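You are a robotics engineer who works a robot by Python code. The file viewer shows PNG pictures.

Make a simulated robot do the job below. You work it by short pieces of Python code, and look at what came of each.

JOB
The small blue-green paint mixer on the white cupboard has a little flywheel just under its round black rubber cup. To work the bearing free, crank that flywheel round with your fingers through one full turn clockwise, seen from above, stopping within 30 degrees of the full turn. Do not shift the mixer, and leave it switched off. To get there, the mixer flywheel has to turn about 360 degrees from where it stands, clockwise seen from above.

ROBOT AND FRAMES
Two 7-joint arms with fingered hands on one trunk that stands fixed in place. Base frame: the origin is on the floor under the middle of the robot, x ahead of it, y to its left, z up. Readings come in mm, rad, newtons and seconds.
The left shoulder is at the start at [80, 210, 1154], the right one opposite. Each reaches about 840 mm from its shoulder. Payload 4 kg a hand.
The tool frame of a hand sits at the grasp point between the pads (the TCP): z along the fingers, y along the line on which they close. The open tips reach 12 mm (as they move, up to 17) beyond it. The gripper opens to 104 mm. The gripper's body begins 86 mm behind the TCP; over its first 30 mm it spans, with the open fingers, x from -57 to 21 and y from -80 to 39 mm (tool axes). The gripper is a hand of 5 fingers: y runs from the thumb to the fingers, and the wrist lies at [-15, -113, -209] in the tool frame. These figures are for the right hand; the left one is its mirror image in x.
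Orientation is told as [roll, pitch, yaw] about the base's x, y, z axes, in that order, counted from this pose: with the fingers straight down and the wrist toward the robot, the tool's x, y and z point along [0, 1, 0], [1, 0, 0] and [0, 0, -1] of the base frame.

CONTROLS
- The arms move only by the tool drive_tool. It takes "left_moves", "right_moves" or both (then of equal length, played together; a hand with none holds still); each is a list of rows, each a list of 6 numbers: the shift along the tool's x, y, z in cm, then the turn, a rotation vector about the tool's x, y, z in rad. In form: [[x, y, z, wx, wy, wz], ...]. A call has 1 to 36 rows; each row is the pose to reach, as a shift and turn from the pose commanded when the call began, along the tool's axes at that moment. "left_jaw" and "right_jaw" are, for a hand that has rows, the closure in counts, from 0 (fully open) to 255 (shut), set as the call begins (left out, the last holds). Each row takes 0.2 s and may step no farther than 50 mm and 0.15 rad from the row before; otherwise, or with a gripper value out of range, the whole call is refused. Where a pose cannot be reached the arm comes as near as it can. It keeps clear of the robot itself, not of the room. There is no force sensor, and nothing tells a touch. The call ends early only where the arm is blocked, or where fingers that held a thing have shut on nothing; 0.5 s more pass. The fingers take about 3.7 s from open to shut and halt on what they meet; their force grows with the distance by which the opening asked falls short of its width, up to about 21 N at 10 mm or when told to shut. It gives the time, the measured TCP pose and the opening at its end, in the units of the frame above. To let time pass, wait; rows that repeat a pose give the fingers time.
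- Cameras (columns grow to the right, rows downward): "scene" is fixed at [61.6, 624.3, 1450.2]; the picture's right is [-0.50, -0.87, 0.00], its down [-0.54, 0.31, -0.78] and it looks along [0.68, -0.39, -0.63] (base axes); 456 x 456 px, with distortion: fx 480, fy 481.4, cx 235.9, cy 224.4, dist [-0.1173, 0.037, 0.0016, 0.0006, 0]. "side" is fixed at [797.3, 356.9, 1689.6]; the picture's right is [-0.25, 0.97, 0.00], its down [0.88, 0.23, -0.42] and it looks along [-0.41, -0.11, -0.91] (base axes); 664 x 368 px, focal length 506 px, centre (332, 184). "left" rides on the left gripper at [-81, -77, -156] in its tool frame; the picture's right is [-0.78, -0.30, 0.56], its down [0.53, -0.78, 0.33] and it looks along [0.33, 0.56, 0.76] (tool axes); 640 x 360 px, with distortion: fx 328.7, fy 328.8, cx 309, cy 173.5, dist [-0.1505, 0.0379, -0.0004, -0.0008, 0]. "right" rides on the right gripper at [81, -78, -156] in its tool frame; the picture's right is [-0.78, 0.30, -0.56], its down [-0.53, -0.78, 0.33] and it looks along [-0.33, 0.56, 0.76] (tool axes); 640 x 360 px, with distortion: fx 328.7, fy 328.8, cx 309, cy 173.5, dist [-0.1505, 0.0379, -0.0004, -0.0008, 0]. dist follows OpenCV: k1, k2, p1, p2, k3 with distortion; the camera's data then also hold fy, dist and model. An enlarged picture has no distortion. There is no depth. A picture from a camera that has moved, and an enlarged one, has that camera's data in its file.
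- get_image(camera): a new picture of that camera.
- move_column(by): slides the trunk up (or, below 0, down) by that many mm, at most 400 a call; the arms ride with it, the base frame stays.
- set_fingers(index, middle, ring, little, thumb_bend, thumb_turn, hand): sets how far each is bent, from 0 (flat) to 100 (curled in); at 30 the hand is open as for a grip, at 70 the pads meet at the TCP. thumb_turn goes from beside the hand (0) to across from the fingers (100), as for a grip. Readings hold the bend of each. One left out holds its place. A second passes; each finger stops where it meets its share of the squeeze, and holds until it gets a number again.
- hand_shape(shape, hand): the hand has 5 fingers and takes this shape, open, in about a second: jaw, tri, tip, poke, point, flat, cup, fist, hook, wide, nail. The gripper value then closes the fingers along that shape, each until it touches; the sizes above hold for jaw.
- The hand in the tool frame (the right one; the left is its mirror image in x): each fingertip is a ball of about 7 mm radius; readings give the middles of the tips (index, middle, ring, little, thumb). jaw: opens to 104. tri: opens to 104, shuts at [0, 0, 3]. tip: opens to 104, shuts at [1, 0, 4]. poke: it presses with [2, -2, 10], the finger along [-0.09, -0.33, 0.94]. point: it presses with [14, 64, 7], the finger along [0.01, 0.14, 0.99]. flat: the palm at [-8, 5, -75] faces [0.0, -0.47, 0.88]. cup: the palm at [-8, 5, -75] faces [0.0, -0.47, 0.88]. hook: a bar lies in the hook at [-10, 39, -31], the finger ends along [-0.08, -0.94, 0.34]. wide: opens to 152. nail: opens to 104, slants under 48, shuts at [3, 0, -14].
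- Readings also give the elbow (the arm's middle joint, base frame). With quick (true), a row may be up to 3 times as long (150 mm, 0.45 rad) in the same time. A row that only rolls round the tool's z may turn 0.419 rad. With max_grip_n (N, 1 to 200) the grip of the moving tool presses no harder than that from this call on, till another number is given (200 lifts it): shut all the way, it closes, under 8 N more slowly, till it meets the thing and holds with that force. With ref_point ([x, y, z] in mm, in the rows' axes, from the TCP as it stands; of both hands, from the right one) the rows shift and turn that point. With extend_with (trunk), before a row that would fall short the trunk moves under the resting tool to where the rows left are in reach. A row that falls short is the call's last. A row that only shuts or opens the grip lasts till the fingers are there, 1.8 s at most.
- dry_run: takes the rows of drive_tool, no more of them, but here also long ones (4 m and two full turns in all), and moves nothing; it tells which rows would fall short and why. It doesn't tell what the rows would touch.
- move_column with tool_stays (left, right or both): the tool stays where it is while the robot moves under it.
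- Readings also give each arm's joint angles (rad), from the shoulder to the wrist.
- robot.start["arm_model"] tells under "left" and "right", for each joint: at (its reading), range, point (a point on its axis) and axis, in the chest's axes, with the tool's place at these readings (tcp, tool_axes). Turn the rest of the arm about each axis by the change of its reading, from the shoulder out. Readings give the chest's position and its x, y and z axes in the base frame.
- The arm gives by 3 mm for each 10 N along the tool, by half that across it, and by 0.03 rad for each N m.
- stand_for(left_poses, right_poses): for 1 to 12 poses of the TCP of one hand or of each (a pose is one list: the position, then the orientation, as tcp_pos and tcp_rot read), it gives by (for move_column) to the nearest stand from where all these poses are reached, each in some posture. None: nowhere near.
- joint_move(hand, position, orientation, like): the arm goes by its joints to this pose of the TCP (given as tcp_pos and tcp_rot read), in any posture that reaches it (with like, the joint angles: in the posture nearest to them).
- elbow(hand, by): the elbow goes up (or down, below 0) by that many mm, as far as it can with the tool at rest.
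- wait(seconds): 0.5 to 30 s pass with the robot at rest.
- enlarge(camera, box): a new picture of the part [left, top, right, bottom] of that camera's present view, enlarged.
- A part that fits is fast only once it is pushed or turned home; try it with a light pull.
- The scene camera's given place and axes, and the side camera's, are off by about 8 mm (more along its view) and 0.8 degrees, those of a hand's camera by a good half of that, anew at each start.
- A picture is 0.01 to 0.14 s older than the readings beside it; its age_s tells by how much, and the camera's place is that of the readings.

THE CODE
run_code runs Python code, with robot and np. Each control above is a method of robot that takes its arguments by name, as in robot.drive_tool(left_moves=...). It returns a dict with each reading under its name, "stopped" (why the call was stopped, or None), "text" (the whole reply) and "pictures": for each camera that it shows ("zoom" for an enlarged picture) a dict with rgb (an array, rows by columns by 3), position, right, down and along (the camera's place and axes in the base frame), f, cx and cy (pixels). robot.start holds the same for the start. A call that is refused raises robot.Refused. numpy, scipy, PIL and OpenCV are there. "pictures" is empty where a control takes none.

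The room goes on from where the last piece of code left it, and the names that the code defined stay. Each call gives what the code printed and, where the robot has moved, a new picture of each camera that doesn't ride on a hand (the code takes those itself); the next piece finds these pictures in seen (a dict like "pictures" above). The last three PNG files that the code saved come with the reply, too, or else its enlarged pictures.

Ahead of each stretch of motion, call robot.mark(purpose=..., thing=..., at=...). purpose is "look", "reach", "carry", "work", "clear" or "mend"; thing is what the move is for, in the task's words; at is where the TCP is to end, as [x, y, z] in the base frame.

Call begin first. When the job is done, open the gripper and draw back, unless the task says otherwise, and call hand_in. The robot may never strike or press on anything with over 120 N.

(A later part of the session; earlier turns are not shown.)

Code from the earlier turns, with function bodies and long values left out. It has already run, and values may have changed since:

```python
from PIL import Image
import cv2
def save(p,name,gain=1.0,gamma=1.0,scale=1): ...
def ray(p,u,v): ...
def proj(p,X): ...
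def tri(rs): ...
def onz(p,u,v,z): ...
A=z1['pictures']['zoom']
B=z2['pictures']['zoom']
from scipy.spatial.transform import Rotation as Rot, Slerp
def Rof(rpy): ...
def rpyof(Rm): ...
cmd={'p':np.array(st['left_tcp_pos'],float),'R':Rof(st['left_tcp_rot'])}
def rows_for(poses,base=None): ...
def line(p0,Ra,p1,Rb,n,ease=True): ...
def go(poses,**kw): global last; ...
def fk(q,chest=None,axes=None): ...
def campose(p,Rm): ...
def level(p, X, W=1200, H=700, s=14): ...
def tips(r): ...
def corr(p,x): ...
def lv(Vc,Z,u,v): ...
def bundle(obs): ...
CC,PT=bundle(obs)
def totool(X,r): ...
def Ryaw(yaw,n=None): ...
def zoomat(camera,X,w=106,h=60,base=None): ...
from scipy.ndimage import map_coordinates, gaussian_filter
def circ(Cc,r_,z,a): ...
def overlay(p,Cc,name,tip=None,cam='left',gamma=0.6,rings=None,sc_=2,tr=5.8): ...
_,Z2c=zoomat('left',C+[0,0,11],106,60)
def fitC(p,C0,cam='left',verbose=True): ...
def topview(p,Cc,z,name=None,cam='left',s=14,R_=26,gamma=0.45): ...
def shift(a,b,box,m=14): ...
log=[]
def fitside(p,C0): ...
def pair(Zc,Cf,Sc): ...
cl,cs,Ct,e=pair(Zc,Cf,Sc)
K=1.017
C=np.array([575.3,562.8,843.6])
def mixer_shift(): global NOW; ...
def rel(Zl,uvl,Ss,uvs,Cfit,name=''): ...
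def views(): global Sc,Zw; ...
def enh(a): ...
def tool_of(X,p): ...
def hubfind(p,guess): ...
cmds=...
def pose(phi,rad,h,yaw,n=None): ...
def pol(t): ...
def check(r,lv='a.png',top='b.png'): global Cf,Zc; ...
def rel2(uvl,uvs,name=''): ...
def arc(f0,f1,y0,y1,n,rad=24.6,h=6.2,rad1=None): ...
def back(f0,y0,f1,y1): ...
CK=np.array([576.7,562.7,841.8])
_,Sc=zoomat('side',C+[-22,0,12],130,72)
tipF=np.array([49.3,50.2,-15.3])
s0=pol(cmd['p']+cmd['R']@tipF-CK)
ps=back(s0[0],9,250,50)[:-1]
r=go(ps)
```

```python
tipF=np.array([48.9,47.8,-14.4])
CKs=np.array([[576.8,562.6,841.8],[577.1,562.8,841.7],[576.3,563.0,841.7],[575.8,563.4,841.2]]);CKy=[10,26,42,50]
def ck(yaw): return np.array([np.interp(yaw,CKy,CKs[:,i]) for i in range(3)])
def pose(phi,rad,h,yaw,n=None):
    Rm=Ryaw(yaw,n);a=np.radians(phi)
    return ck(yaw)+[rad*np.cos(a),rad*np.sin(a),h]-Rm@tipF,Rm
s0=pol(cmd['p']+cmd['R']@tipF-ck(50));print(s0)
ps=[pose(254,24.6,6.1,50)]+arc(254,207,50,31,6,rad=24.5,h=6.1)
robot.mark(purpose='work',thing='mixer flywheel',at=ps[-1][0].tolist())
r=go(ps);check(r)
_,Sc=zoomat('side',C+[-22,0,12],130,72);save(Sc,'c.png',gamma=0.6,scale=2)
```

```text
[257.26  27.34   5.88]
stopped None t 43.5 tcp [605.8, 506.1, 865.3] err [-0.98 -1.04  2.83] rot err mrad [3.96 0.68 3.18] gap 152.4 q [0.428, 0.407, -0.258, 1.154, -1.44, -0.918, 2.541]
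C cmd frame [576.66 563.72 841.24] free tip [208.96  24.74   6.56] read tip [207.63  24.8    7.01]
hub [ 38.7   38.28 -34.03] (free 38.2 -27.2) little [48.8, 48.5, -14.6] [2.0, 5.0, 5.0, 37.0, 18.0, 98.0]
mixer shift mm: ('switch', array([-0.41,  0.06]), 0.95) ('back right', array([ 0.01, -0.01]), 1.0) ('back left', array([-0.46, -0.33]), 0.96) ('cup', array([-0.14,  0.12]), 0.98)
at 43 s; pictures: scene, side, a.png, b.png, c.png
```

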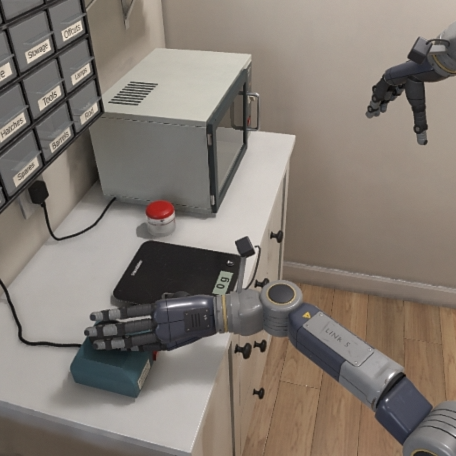

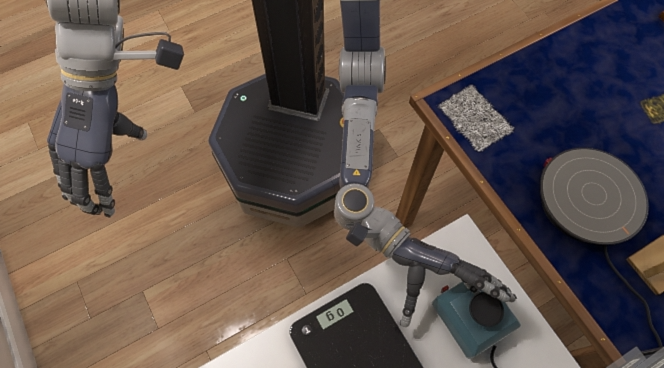

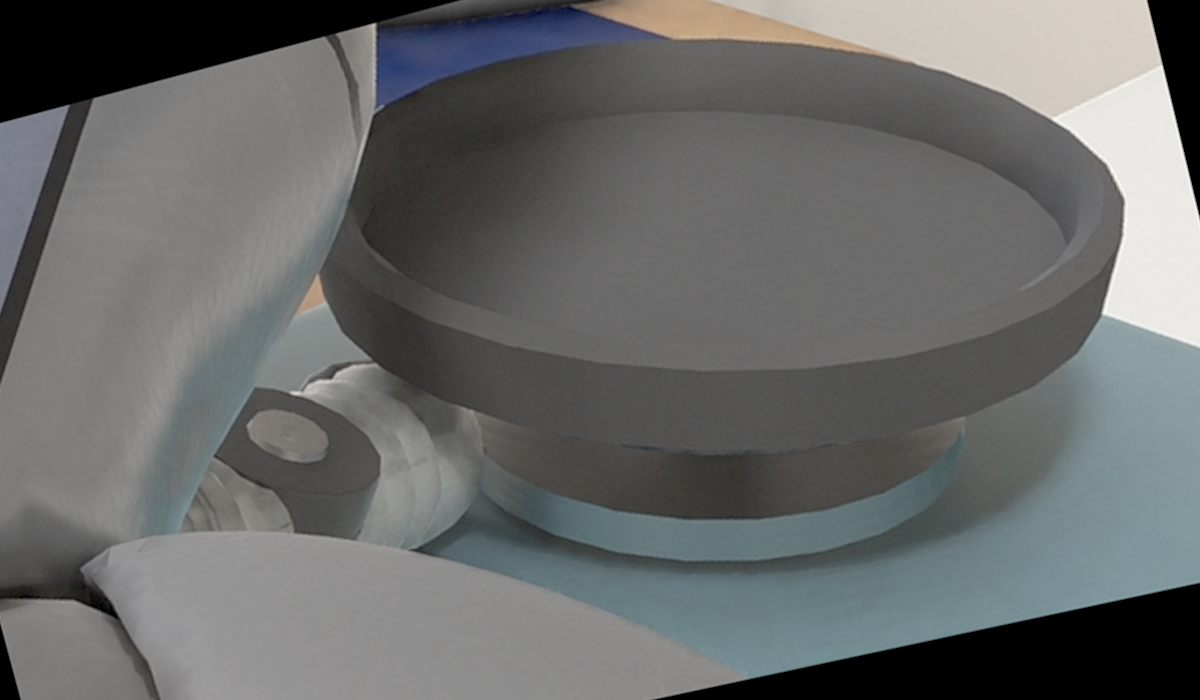

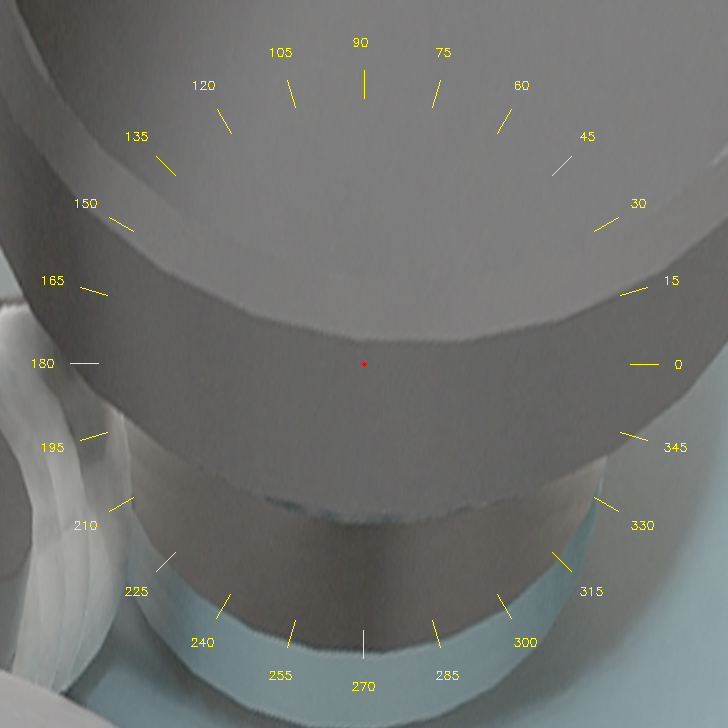

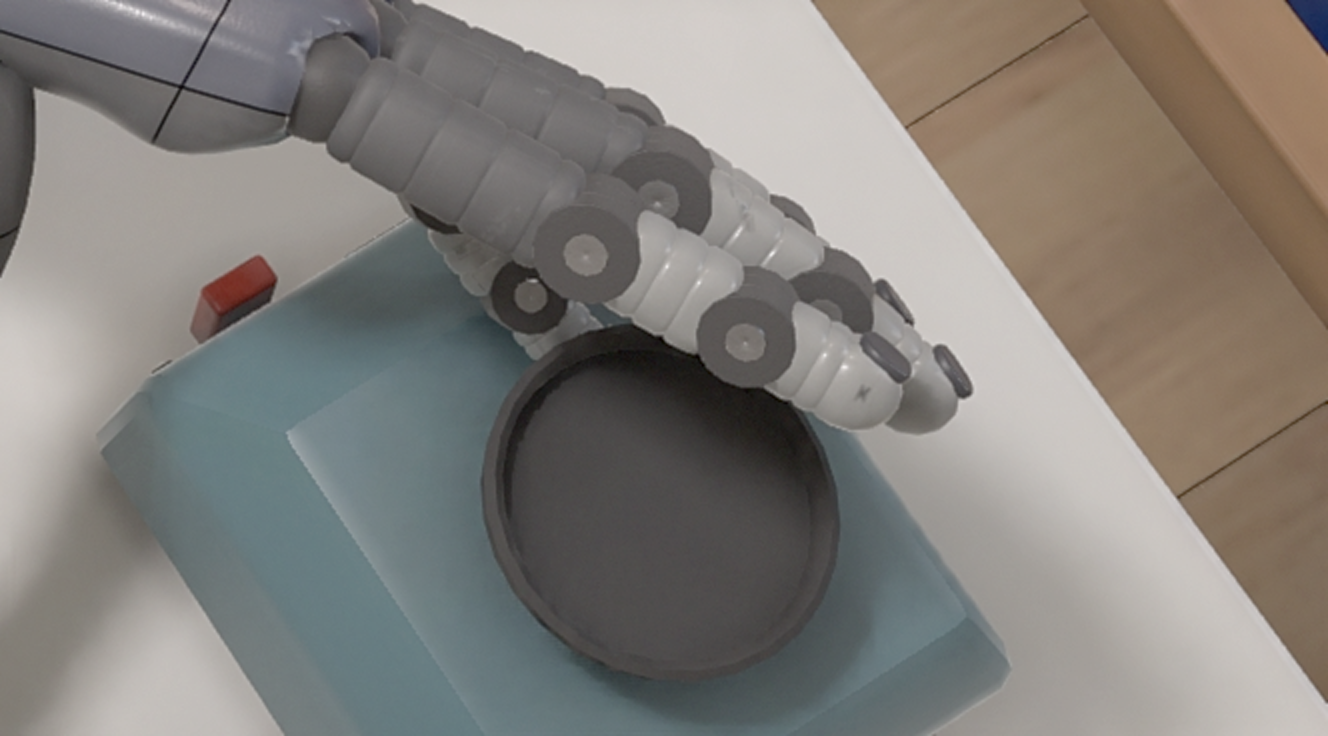

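```python
def rel3(i,uvl,uvs,name=''):
    _,z_,c_,_=log[i];V=level(corr(z_,CC['left']),c_+[-8,0,8],s=14);V['position']=V['position']+(C-c_)
    cs_=corr(Sc,CC['side']);cs_['position']=cs['position']
    X,e=tri([ray(V,*uvl),ray(cs_,uvs[0]/2-.25,uvs[1]/2-.25)]);print(i,name,pol(X-C),'e %.2f'%e[0]);return X,V
print(len(log))
for i,uvl,uvs,tipuv in [(-7,(297,440),(543,290),(407,463)),(-6,(267,350),(678,312),None),(-5,(235,333),(697,309),None),(-3,(235,331),(700,312),None),(-1,(287,435),(530,295),(392,458))]:
    X,V=rel3(i,uvl,uvs,'hub')
    Rm=cmds[i][1];print('   tip from hub',pol(X+Rm@[4.4,4.4,14.6]-C))
    if tipuv:
        o,d=ray(V,*tipuv);P=X+Rm@[4.4,4.4,14.6];print('   on ray',pol(o+d*((P-o)@d)-C))
def phase(z_,c_,Ns=(20,24,28,32)):
    c=corr(z_,CC['left']);d=c['position']-c_;az=np.degrees(np.arctan2(d[1],d[0]))%360
    a=az+np.arange(-32,55,.5);im=gaussian_filter((z_['rgb']/255.)**.6,(.5,.5,0))[...,2]
    zz=np.arange(-.7,.71,.05);out=[]
    prof=np.array([map_coordinates(im,proj(c,circ(c_,18*K,4*K+dz,a)).T[::-1],order=3) for dz in zz])
    g=np.clip(-np.diff(prof,axis=0),0,None)**2;e=(g*(zz[1:,None]-.025)).sum(0)/g.sum(0)
    e-=np.polyval(np.polyfit(a-az,e,3),a-az)
    for N in Ns:
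        z=(e*np.exp(1j*N*np.radians(a))).mean()*2;out.append((N,round(abs(z),3),round(float(np.degrees(np.angle(-z))/N%(360/N)),1)))
    return out
for i,(rr_,z_,c_,_) in enumerate(log): print(i,rr_['time'],[(a,float(b),c) for a,b,c in phase(z_,c_)])
```

```text
18
-7 hub [215.16  37.36  13.45] e 0.10
   tip from hub [205.79  24.09   6.26]
   on ray [205.18  25.24   5.61]
-6 hub [179.65  32.77  13.37] e 0.06
   tip from hub [158.65  22.71   6.17]
-5 hub [174.89  34.16  13.94] e 0.19
   tip from hub [153.91  24.79   6.75]
-3 hub [173.83  33.96  13.73] e 0.23
   tip from hub [152.38  24.83   6.54]
-1 hub [218.88  37.45  13.86] e 0.20
   tip from hub [209.14  24.26   6.66]
   on ray [207.95  25.89   6.1 ]
0 10.2 [(20, 0.004, 10.0), (24, 0.025, 14.2), (28, 0.008, 1.5), (32, 0.007, 6.1)]
1 11.3 [(20, 0.003, 8.6), (24, 0.027, 14.3), (28, 0.009, 1.4), (32, 0.007, 6.8)]
2 12.4 [(20, 0.002, 4.2), (24, 0.027, 14.2), (28, 0.009, 3.1), (32, 0.007, 6.7)]
3 13.6 [(20, 0.004, 2.8), (24, 0.025, 14.3), (28, 0.004, 1.7), (32, 0.005, 7.3)]
4 14.6 [(20, 0.001, 16.5), (24, 0.027, 1.8), (28, 0.003, 4.0), (32, 0.006, 9.3)]
5 17.1 [(20, 0.003, 8.2), (24, 0.03, 14.4), (28, 0.005, 2.1), (32, 0.004, 5.8)]
6 18.1 [(20, 0.005, 9.3), (24, 0.029, 14.6), (28, 0.002, 0.7), (32, 0.003, 7.1)]
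7 20.5 [(20, 0.09, 4.8), (24, 0.09, 11.0), (28, 0.059, 4.2), (32, 0.042, 9.8)]
8 22.5 [(20, 0.012, 14.7), (24, 0.035, 8.0), (28, 0.008, 11.0), (32, 0.016, 4.0)]
9 25.5 [(20, 0.012, 15.9), (24, 0.037, 8.4), (28, 0.004, 0.8), (32, 0.008, 4.9)]
10 26.7 [(20, 0.003, 15.8), (24, 0.041, 8.4), (28, 0.002, 3.1), (32, 0.007, 4.6)]
11 28.6 [(20, 0.003, 6.5), (24, 0.037, 11.1), (28, 0.002, 2.9), (32, 0.001, 5.7)]
12 29.9 [(20, 0.003, 14.4), (24, 0.042, 13.7), (28, 0.004, 12.2), (32, 0.005, 1.2)]
13 34.5 [(20, 0.005, 9.4), (24, 0.042, 9.8), (28, 0.004, 8.6), (32, 0.002, 9.6)]
14 36.7 [(20, 0.006, 0.5), (24, 0.041, 9.6), (28, 0.007, 2.3), (32, 0.004, 9.1)]
15 39.4 [(20, 0.0, 11.3), (24, 0.042, 8.3), (28, 0.001, 10.9), (32, 0.004, 9.5)]
16 41.6 [(20, 0.017, 15.2), (24, 0.046, 8.5), (28, 0.013, 6.3), (32, 0.013, 3.4)]
17 43.5 [(20, 0.004, 13.0), (24, 0.039, 4.8), (28, 0.004, 7.2), (32, 0.005, 0.4)]
at 43 s; pictures: none, as the robot has not moved
```

```python
ps=[pose(205,23.8,5.4,30.3),pose(197,23.7,5.4,27.3)]
robot.mark(purpose='work',thing='mixer flywheel',at=ps[-1][0].tolist())
r=go(ps);check(r);print(phase(Zc,Cf,(24,)))
_,Sc=zoomat('side',C+[-22,0,12],130,72);save(Sc,'c.png',gamma=0.6,scale=2)
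```

```text
stopped None t 44.2 tcp [602.4, 508.5, 865.0] err [-0.74  0.46  3.23] rot err mrad [0.8  4.19 2.89] gap 152.4 q [0.476, 0.365, -0.257, 1.206, -1.433, -0.806, 2.515]
C cmd frame [576.57 562.37 841.35] free tip [196.28  23.13   5.75] read tip [194.9   23.28   6.21]
hub None (free 38.2 -27.2) little [48.8, 48.5, -14.6] [2.0, 5.0, 5.0, 37.0, 18.0, 98.0]
mixer shift mm: ('switch', array([-0.49,  0.02]), 0.94) ('back right', array([ 0.  , -0.01]), 1.0) ('back left', array([-0.48, -0.31]), 0.96) ('cup', array([-0.16,  0.12]), 0.98)
[(24, np.float64(0.04), 6.7)]
at 44 s; pictures: scene, side, a.png, b.png, c.png
```

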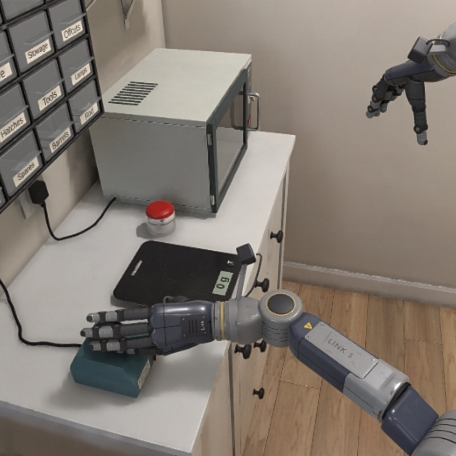

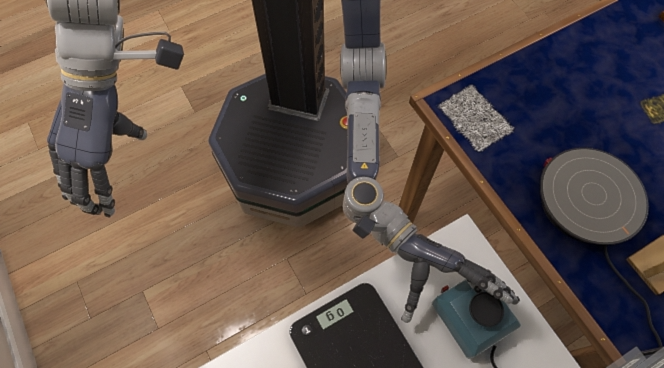

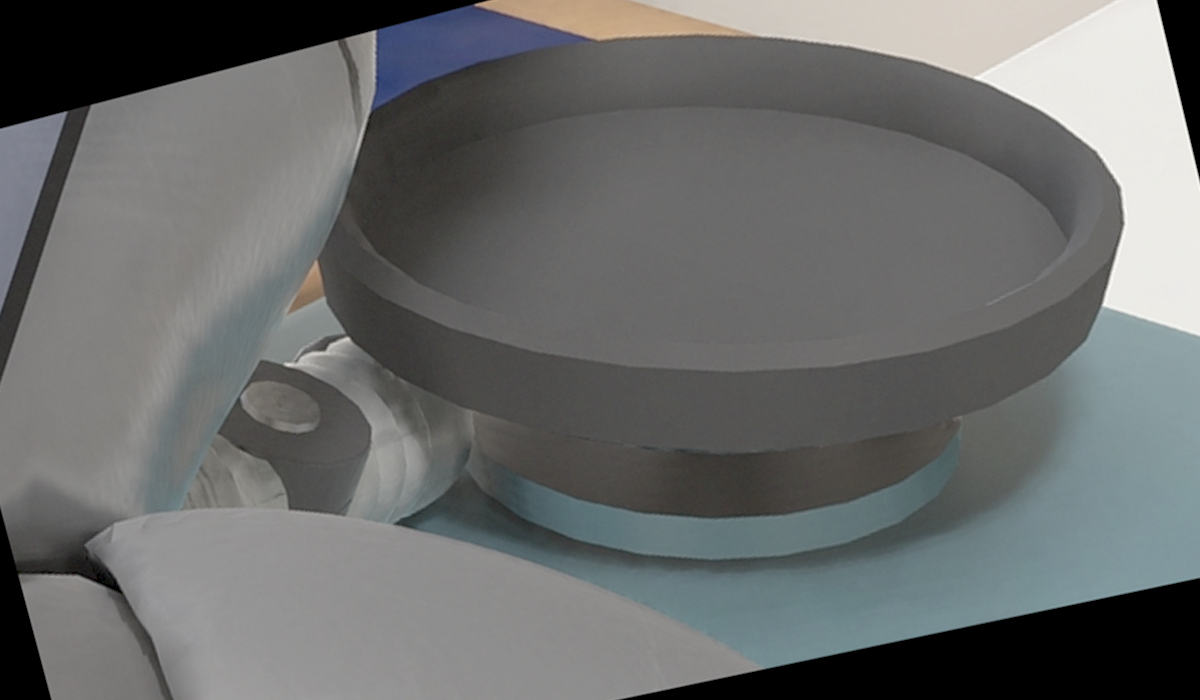

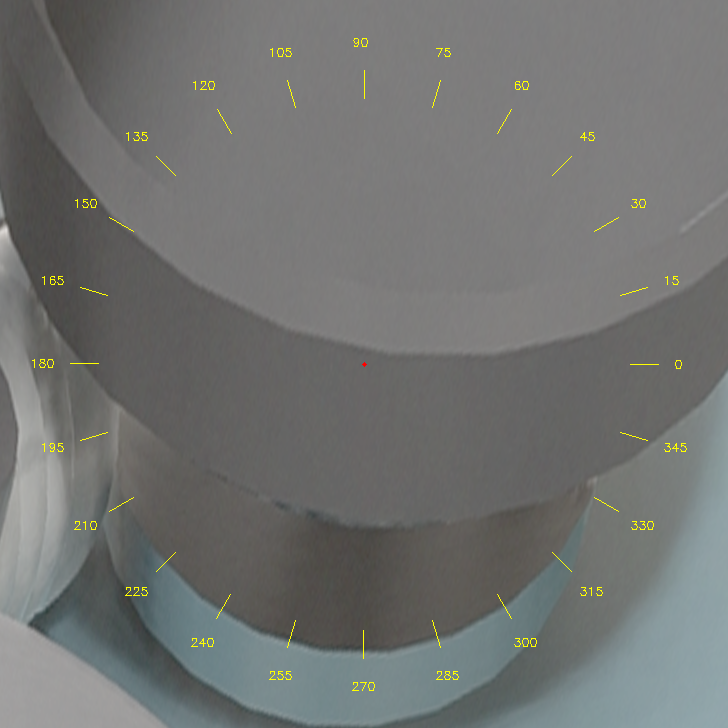

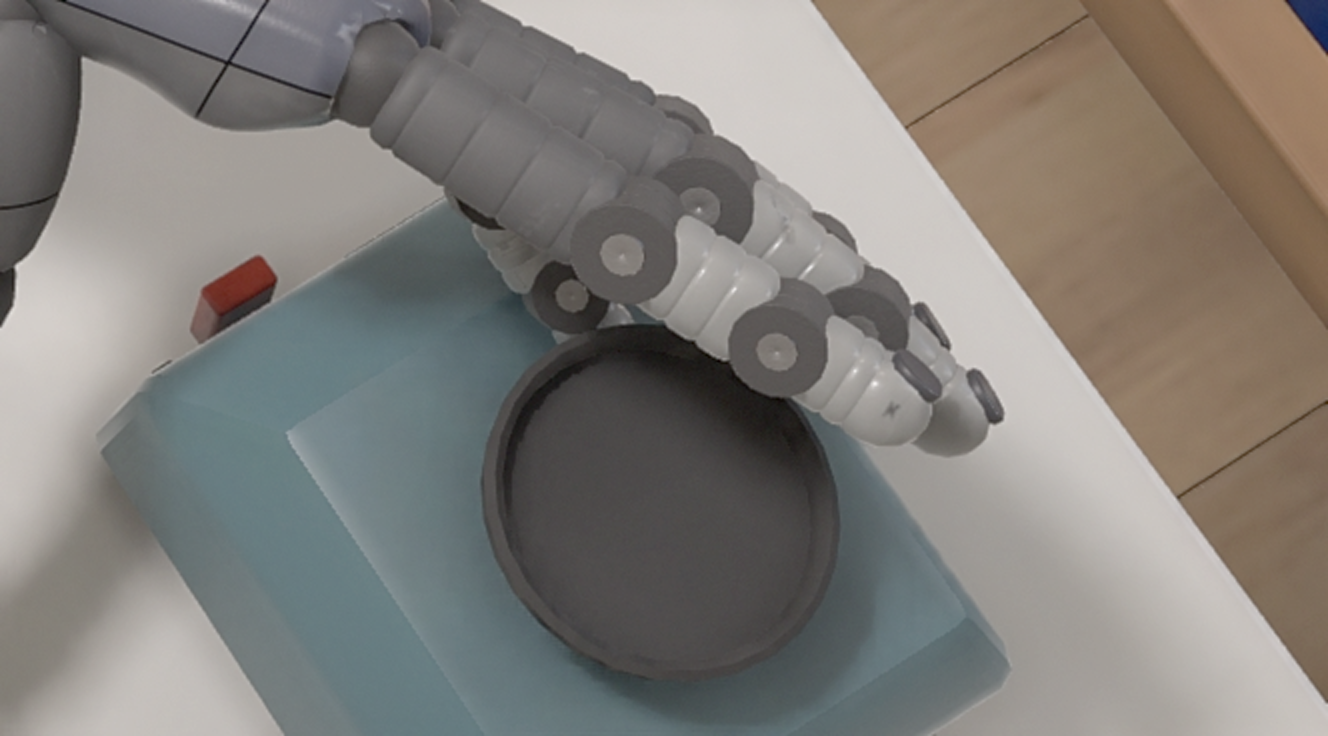

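```python
ps=arc(197,178,27.3,22,3,rad=23.7,rad1=23.5,h=5.4)
robot.mark(purpose='work',thing='mixer flywheel',at=ps[-1][0].tolist())
r=go(ps);check(r);print(phase(Zc,Cf,(24,)))
```

```text
stopped None t 45.2 tcp [597.9, 510.7, 865.1] err [ 0.22 -0.72  3.3 ] rot err mrad [-0.34  6.56  8.66] gap 152.4 q [0.539, 0.318, -0.248, 1.269, -1.414, -0.656, 2.473]
C cmd frame [576.43 562.83 840.87] free tip [178.14  22.91   6.25] read tip [173.85  24.12   5.73]
hub None (free 38.2 -27.2) little [50.4, 49.4, -14.5] [2.0, 5.0, 5.0, 36.0, 18.0, 98.0]
mixer shift mm: ('switch', array([-0.5 ,  0.12]), 0.94) ('back right', array([ 0., -0.]), 1.0) ('back left', array([-0.39, -0.24]), 0.96) ('cup', array([-0.17,  0.15]), 0.97)
[(24, np.float64(0.04), 10.7)]
at 45 s; pictures: scene, side, a.png, b.png
```

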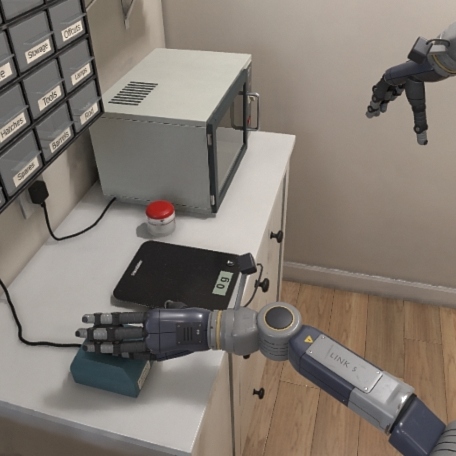

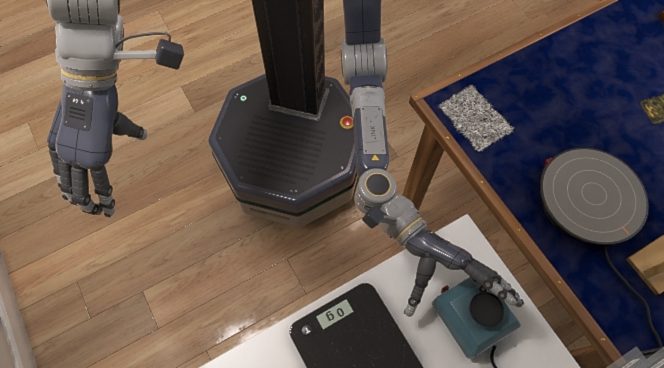

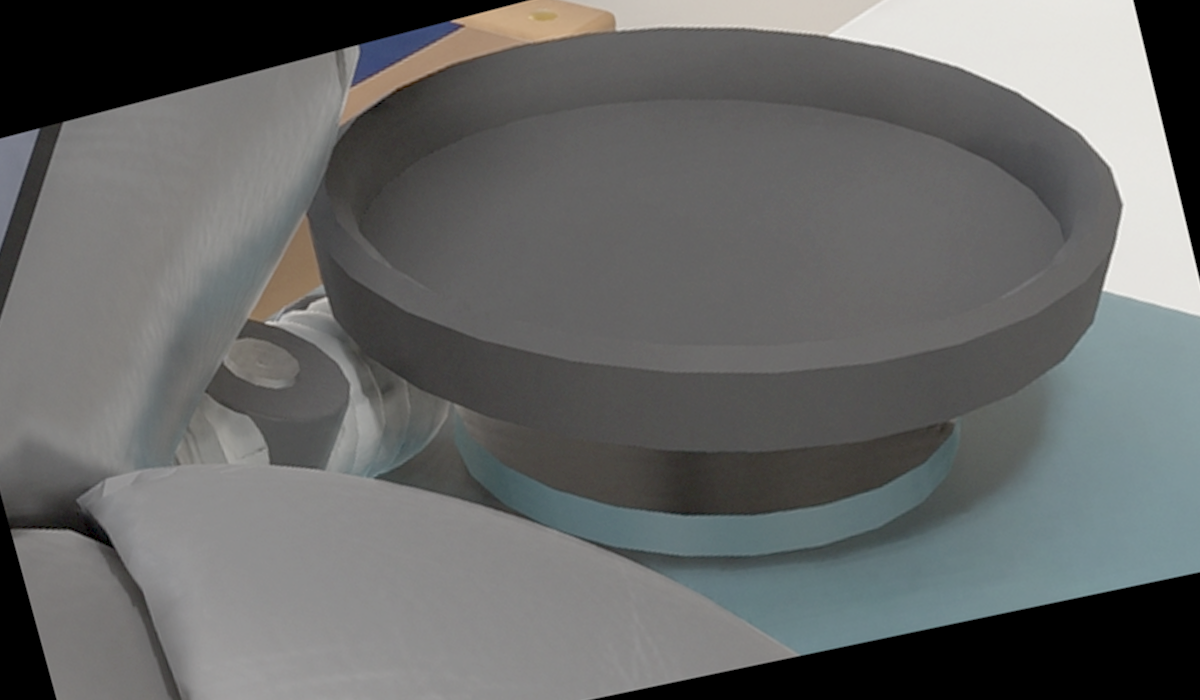

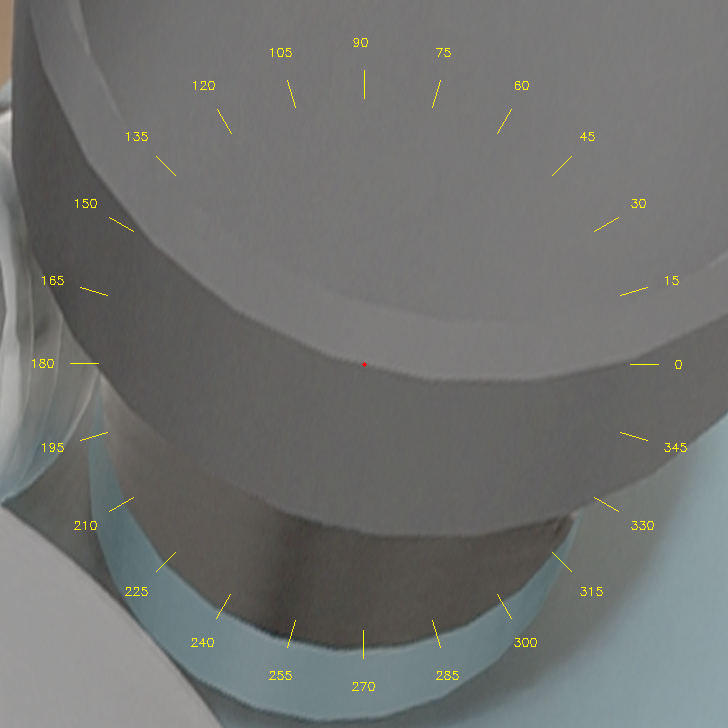

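```python
def markview(i,angs,side):
    _,z_,c_,_=log[i];V=level(corr(z_,CC['left']),c_+[0,0,3],W=1400,H=500,s=32)
    im=np.clip((V['rgb']/255.)**0.6*255*1.6,0,255).astype(np.uint8)
    out=[]
    for a in angs:
        m=im.copy();Rz=Rot.from_euler('z',a,degrees=True).as_matrix()
        for z,col in((4.07,(255,0,0)),(5.3,(0,255,0))):
            P=c_+np.array([[10.7,-3,z],[17.4,-3,z],[17.4,3,z],[10.7,3,z]])@Rz.T
            cv2.polylines(m,[np.round(proj(V,P)).astype(np.int32)],True,col,1)
        m=m[120:460,50:700].copy() if side<0 else m[120:460,700:1350].copy()
        cv2.putText(m,'%d: %.1f'%(i,a),(10,25),0,.8,(255,255,0),2);out.append(m)
    return np.hstack(out)
Image.fromarray(np.vstack([markview(11,[221.1,221.1],-1),markview(12,[163.7,178.7],-1),markview(18,[336.7,351.7],1),markview(19,[325.7,340.7],1)])).save('a.png')
Image.fromarray(markview(2,[314.2,314.2],1)).save('b.png')
```

```text
at 45 s; pictures: a.png, b.png
```

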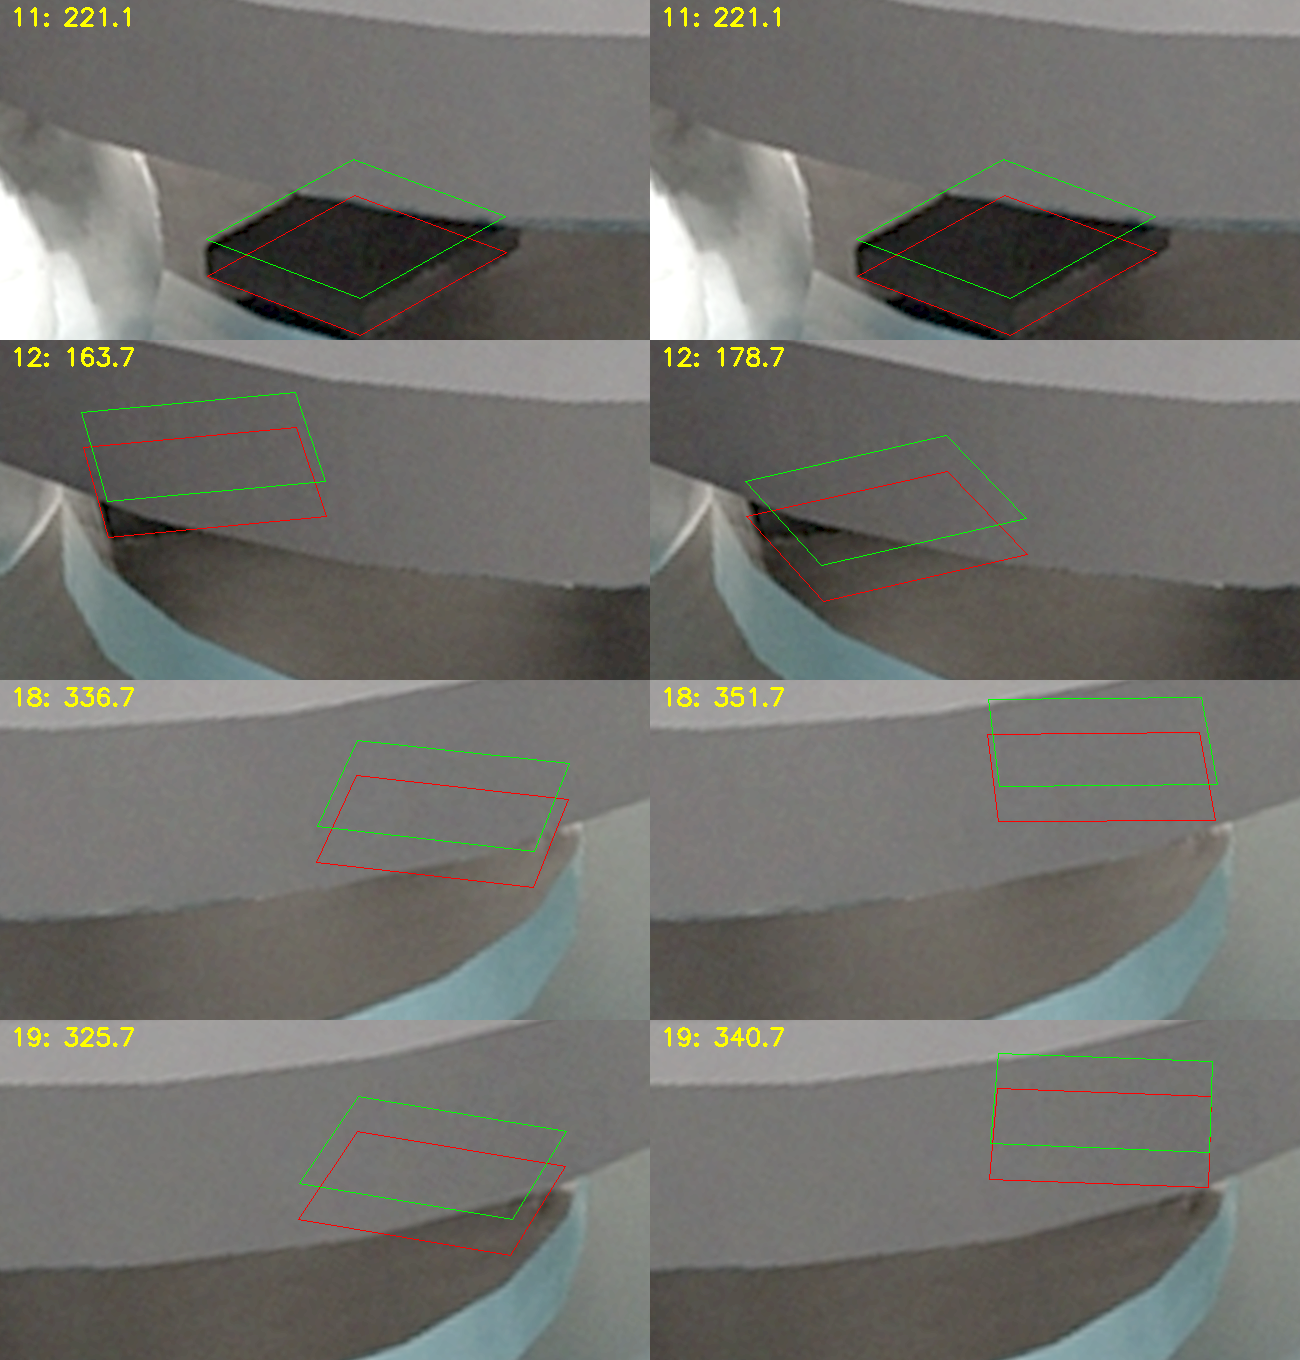

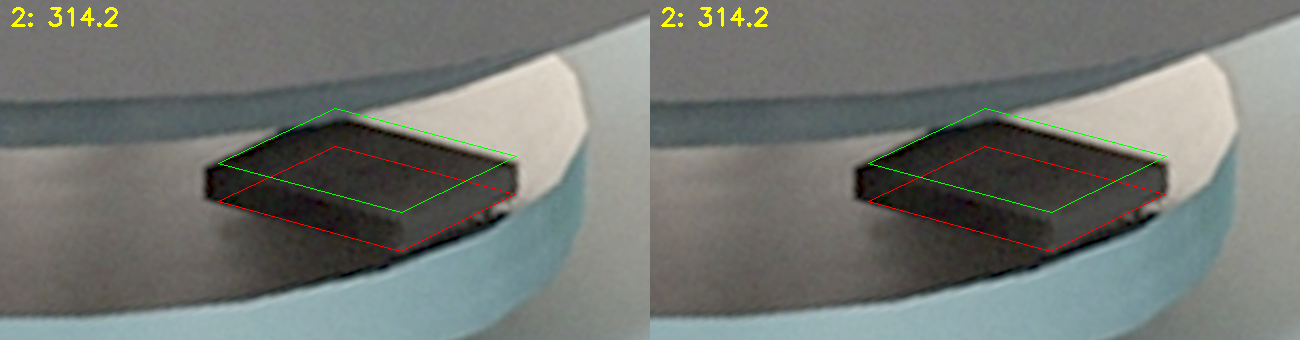

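```python
tipF=np.array([49.9,48.4,-14.5])
s0=pol(cmd['p']+cmd['R']@tipF-ck(22));print(s0)
f0,y0,f1,y1=s0[0],22,234,41
ps=[pose(f0+(f1-f0)*k,rad,h,y0+(y1-y0)*k) for k,rad,h in [(0.0,27.5,6.2),(.15,29.5,6.7),(.42,30,6.7),(.70,30,6.7),(.92,28.5,6.3),(1,26.2,5.8),(1,24.0,5.6)]]+arc(234,210,41,33,3,rad=23.9,h=5.6)
robot.mark(purpose='work',thing='mixer flywheel',at=ps[-1][0].tolist())
r=go(ps);check(r);print(phase(Zc,Cf,(24,)))
```

```text
[176.17  24.21   4.87]
stopped None t 47.6 tcp [608.6, 507.3, 865.5] err [-1.55 -0.22  2.99] rot err mrad [-2.5   6.01  2.67] gap 152.4 q [0.407, 0.438, -0.257, 1.115, -1.429, -0.967, 2.545]
C cmd frame [576.8  563.44 841.27] free tip [211.07  24.22   6.03] read tip [212.46  24.04   6.72]
hub [ 38.7   37.86 -34.01] (free 38.2 -27.2) little [49.0, 48.2, -14.6] [2.0, 5.0, 5.0, 38.0, 18.0, 98.0]
mixer shift mm: ('switch', array([-0.2 , -0.15]), 0.97) ('back right', array([ 0.01, -0.01]), 1.0) ('back left', array([-0.48, -0.37]), 0.96) ('cup', array([-0.16,  0.12]), 0.98)
[(24, np.float64(0.041), 7.6)]
at 48 s; pictures: scene, side, a.png, b.png
```

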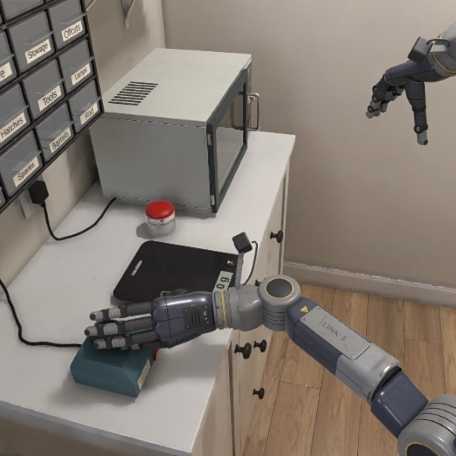

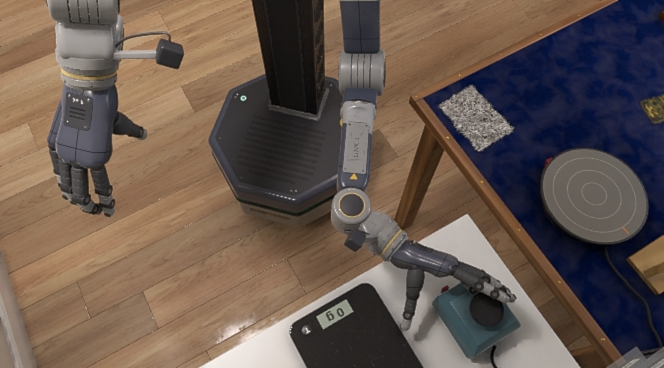

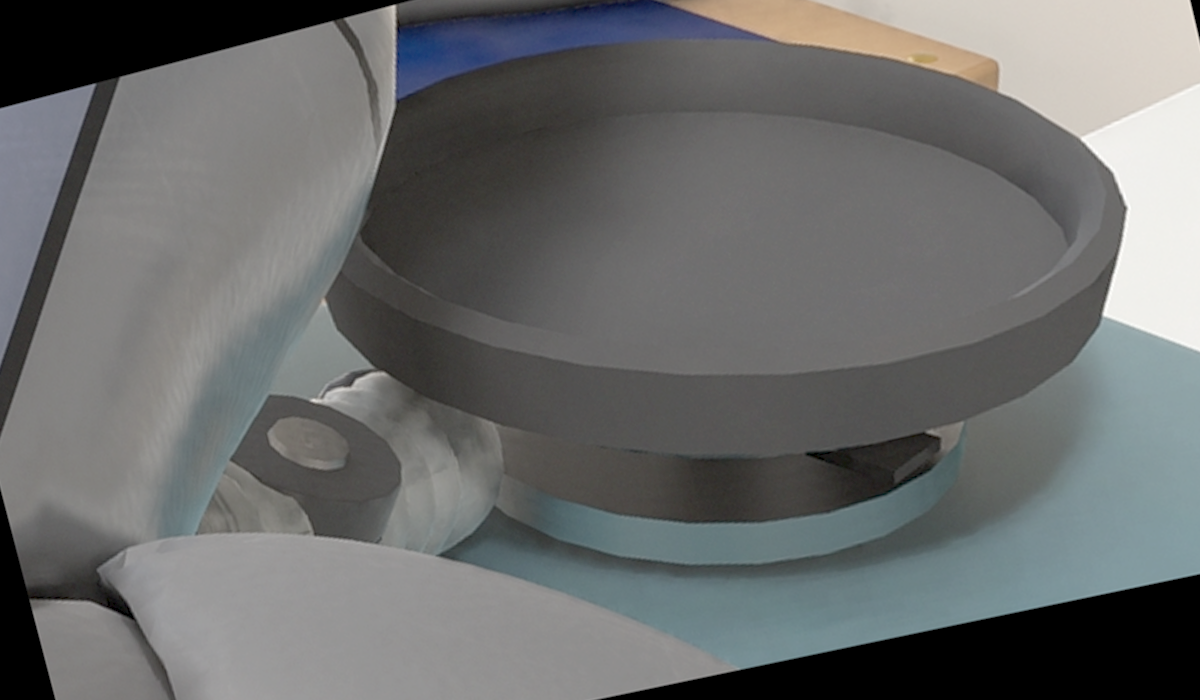

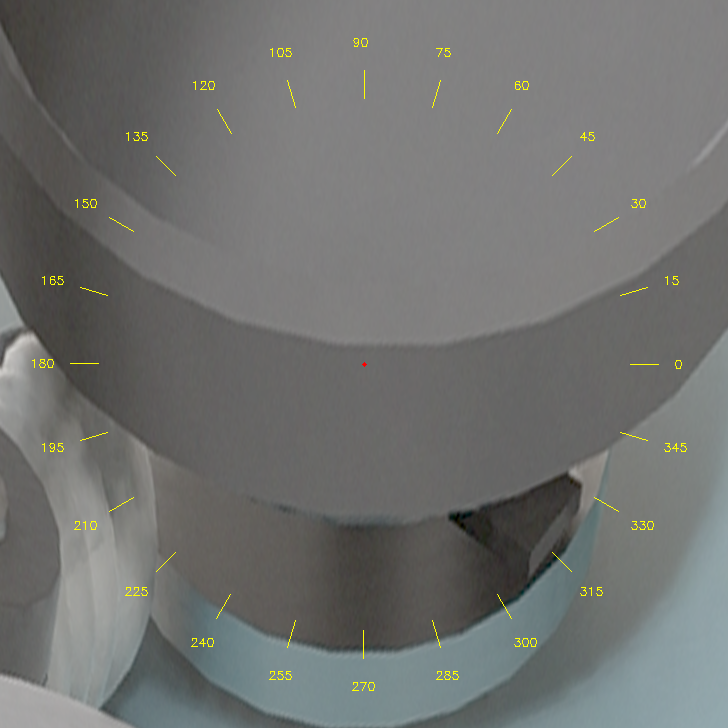

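```python
ps=[pose(203,23.9,5.6,31),pose(203,27,6.1,31),pose(205,34,7.5,31),pose(211,48,11,31),pose(218,70,19,31),pose(223,97,29,31),pose(226,122,38,31),pose(227.5,139,44,31),pose(228,146,46,31)]
print(robot.dry_run(left_moves=rows_for(ps))['text'])
robot.mark(purpose='clear',thing='mixer flywheel',at=ps[-1][0].tolist())
r=go(ps)
Lf,Zc=zoomat('left',C+[0,0,9],106,60)
Cf=fitC(Zc,C);print(phase(Zc,Cf,(24,)))
Image.fromarray(np.hstack([topview(Z2c,fitC(Z2c,C,verbose=False),5.3),topview(Zc,Cf,5.3)])).save('a.png')
mixer_shift()
A2=robot.enlarge(camera='scene',box=[60,300,170,410])['pictures']['zoom']
save(np.hstack([A['rgb'],A2['rgb']]),'b.png',scale=1.5)
save(np.hstack([B['rgb'],NOW['rgb']]),'c.png')
```

```text
every row is in reach
left fingertips at the last pose, as now bent (base frame): [[491.0, 475.0, 962.0], [484.0, 488.0, 943.0], [470.0, 484.0, 925.0], [479.0, 453.0, 890.0], [550.0, 345.0, 875.0]]
stopped None t 49.8 tcp [532.4, 406.9, 906.8] err [ 0.7  -2.18  3.89] rot err mrad [1.15 2.53 0.46] gap 152.4 q [0.298, 0.134, -0.321, 1.614, -1.405, -1.147, 2.335]
fit: right,down,depth [ 0.49 -1.37  2.67] C [576.64 565.53 843.69] cam az -107 el 25
[(24, np.float64(0.035), 5.3)]
mixer shift mm: ('switch', array([0.05, 0.03]), 1.0) ('back right', array([ 0.01, -0.01]), 1.0) ('back left', array([-0.  ,  0.01]), 1.0) ('cup', array([ 0.01, -0.01]), 1.0)
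at 50 s; pictures: scene, side, a.png, b.png, c.png
```

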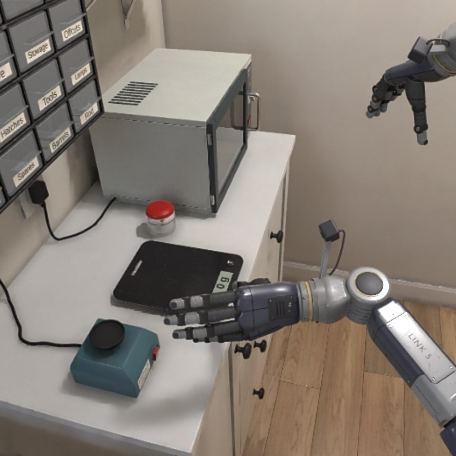

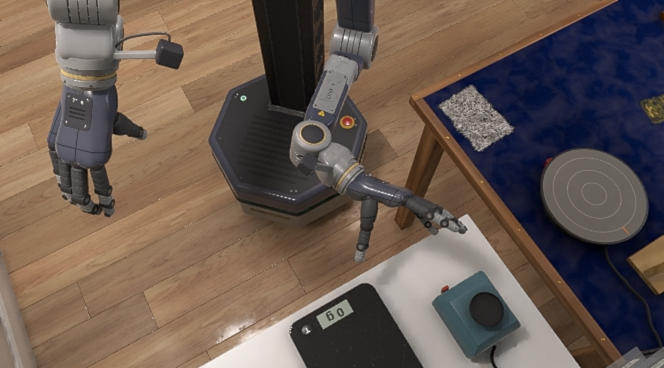

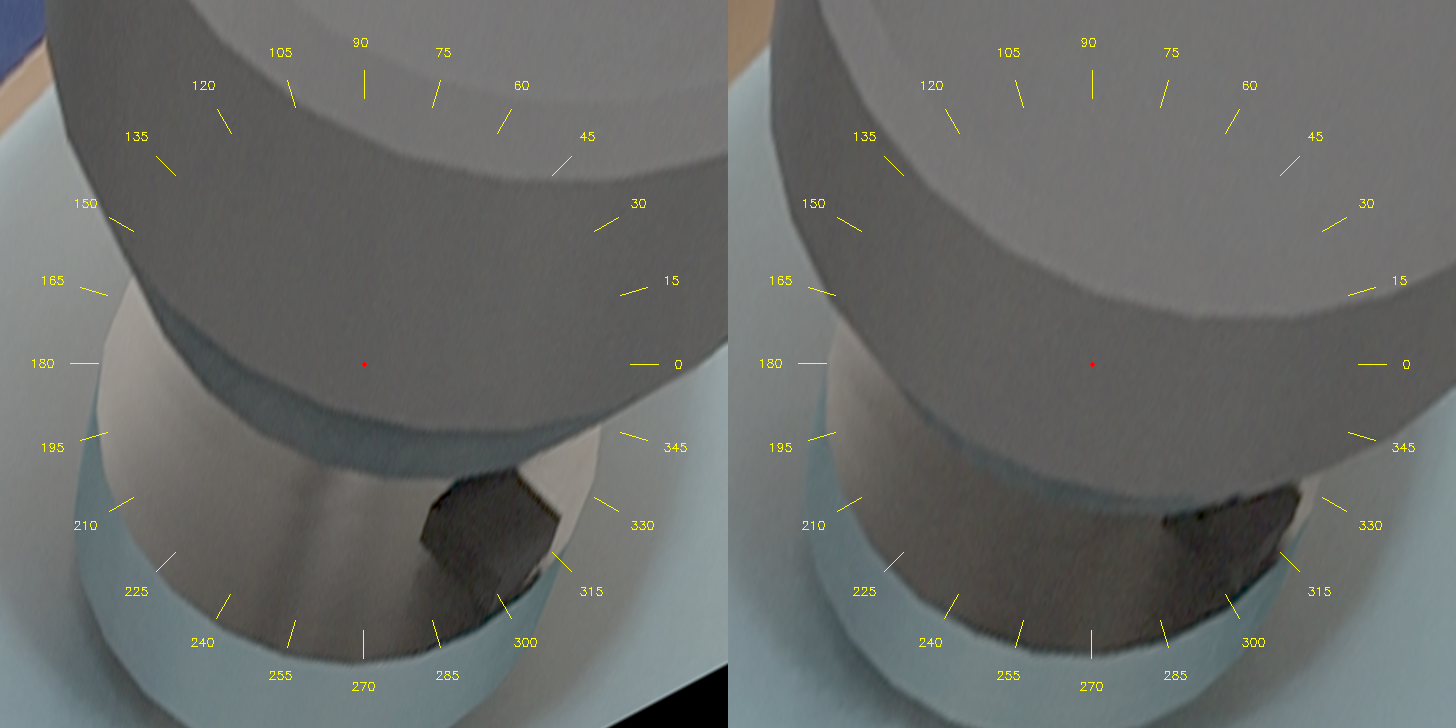

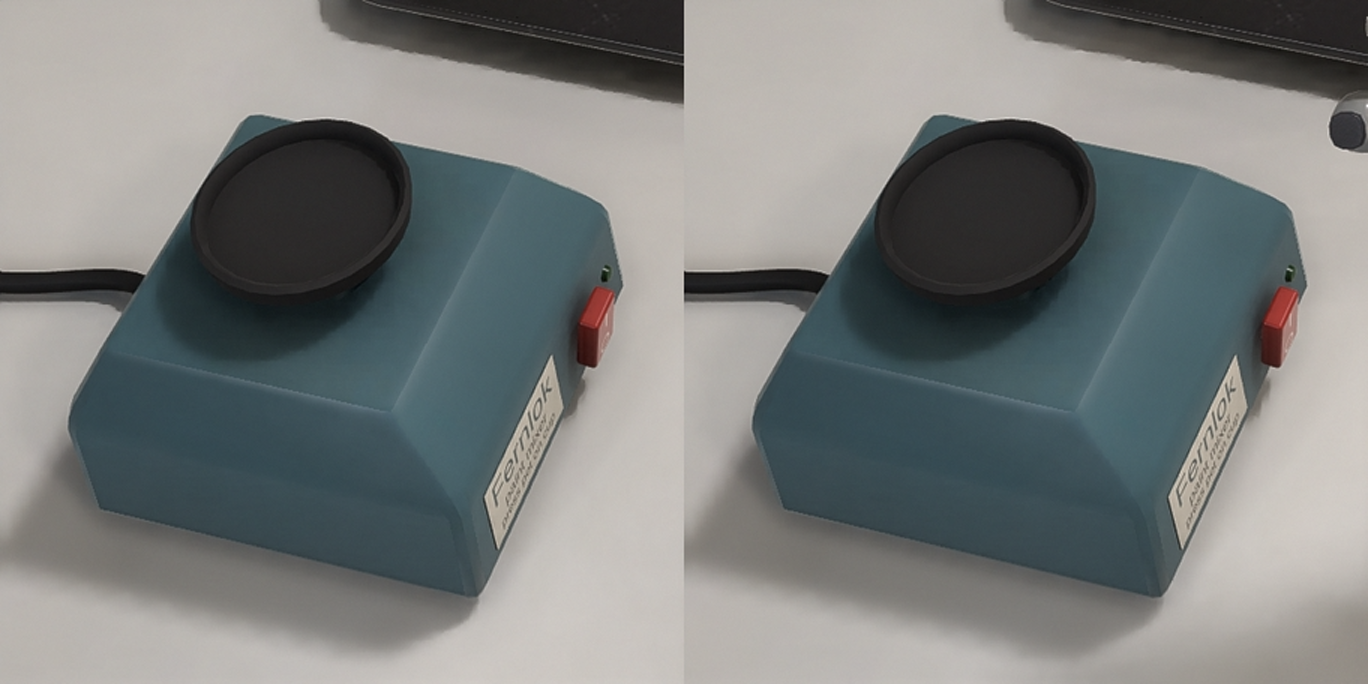

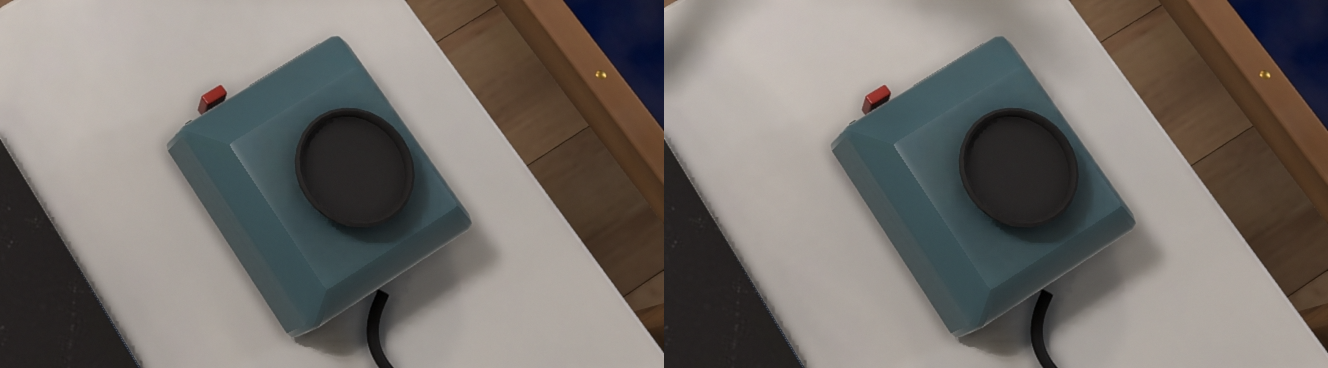

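Request:
hand_in()

```text
Handed in.
```

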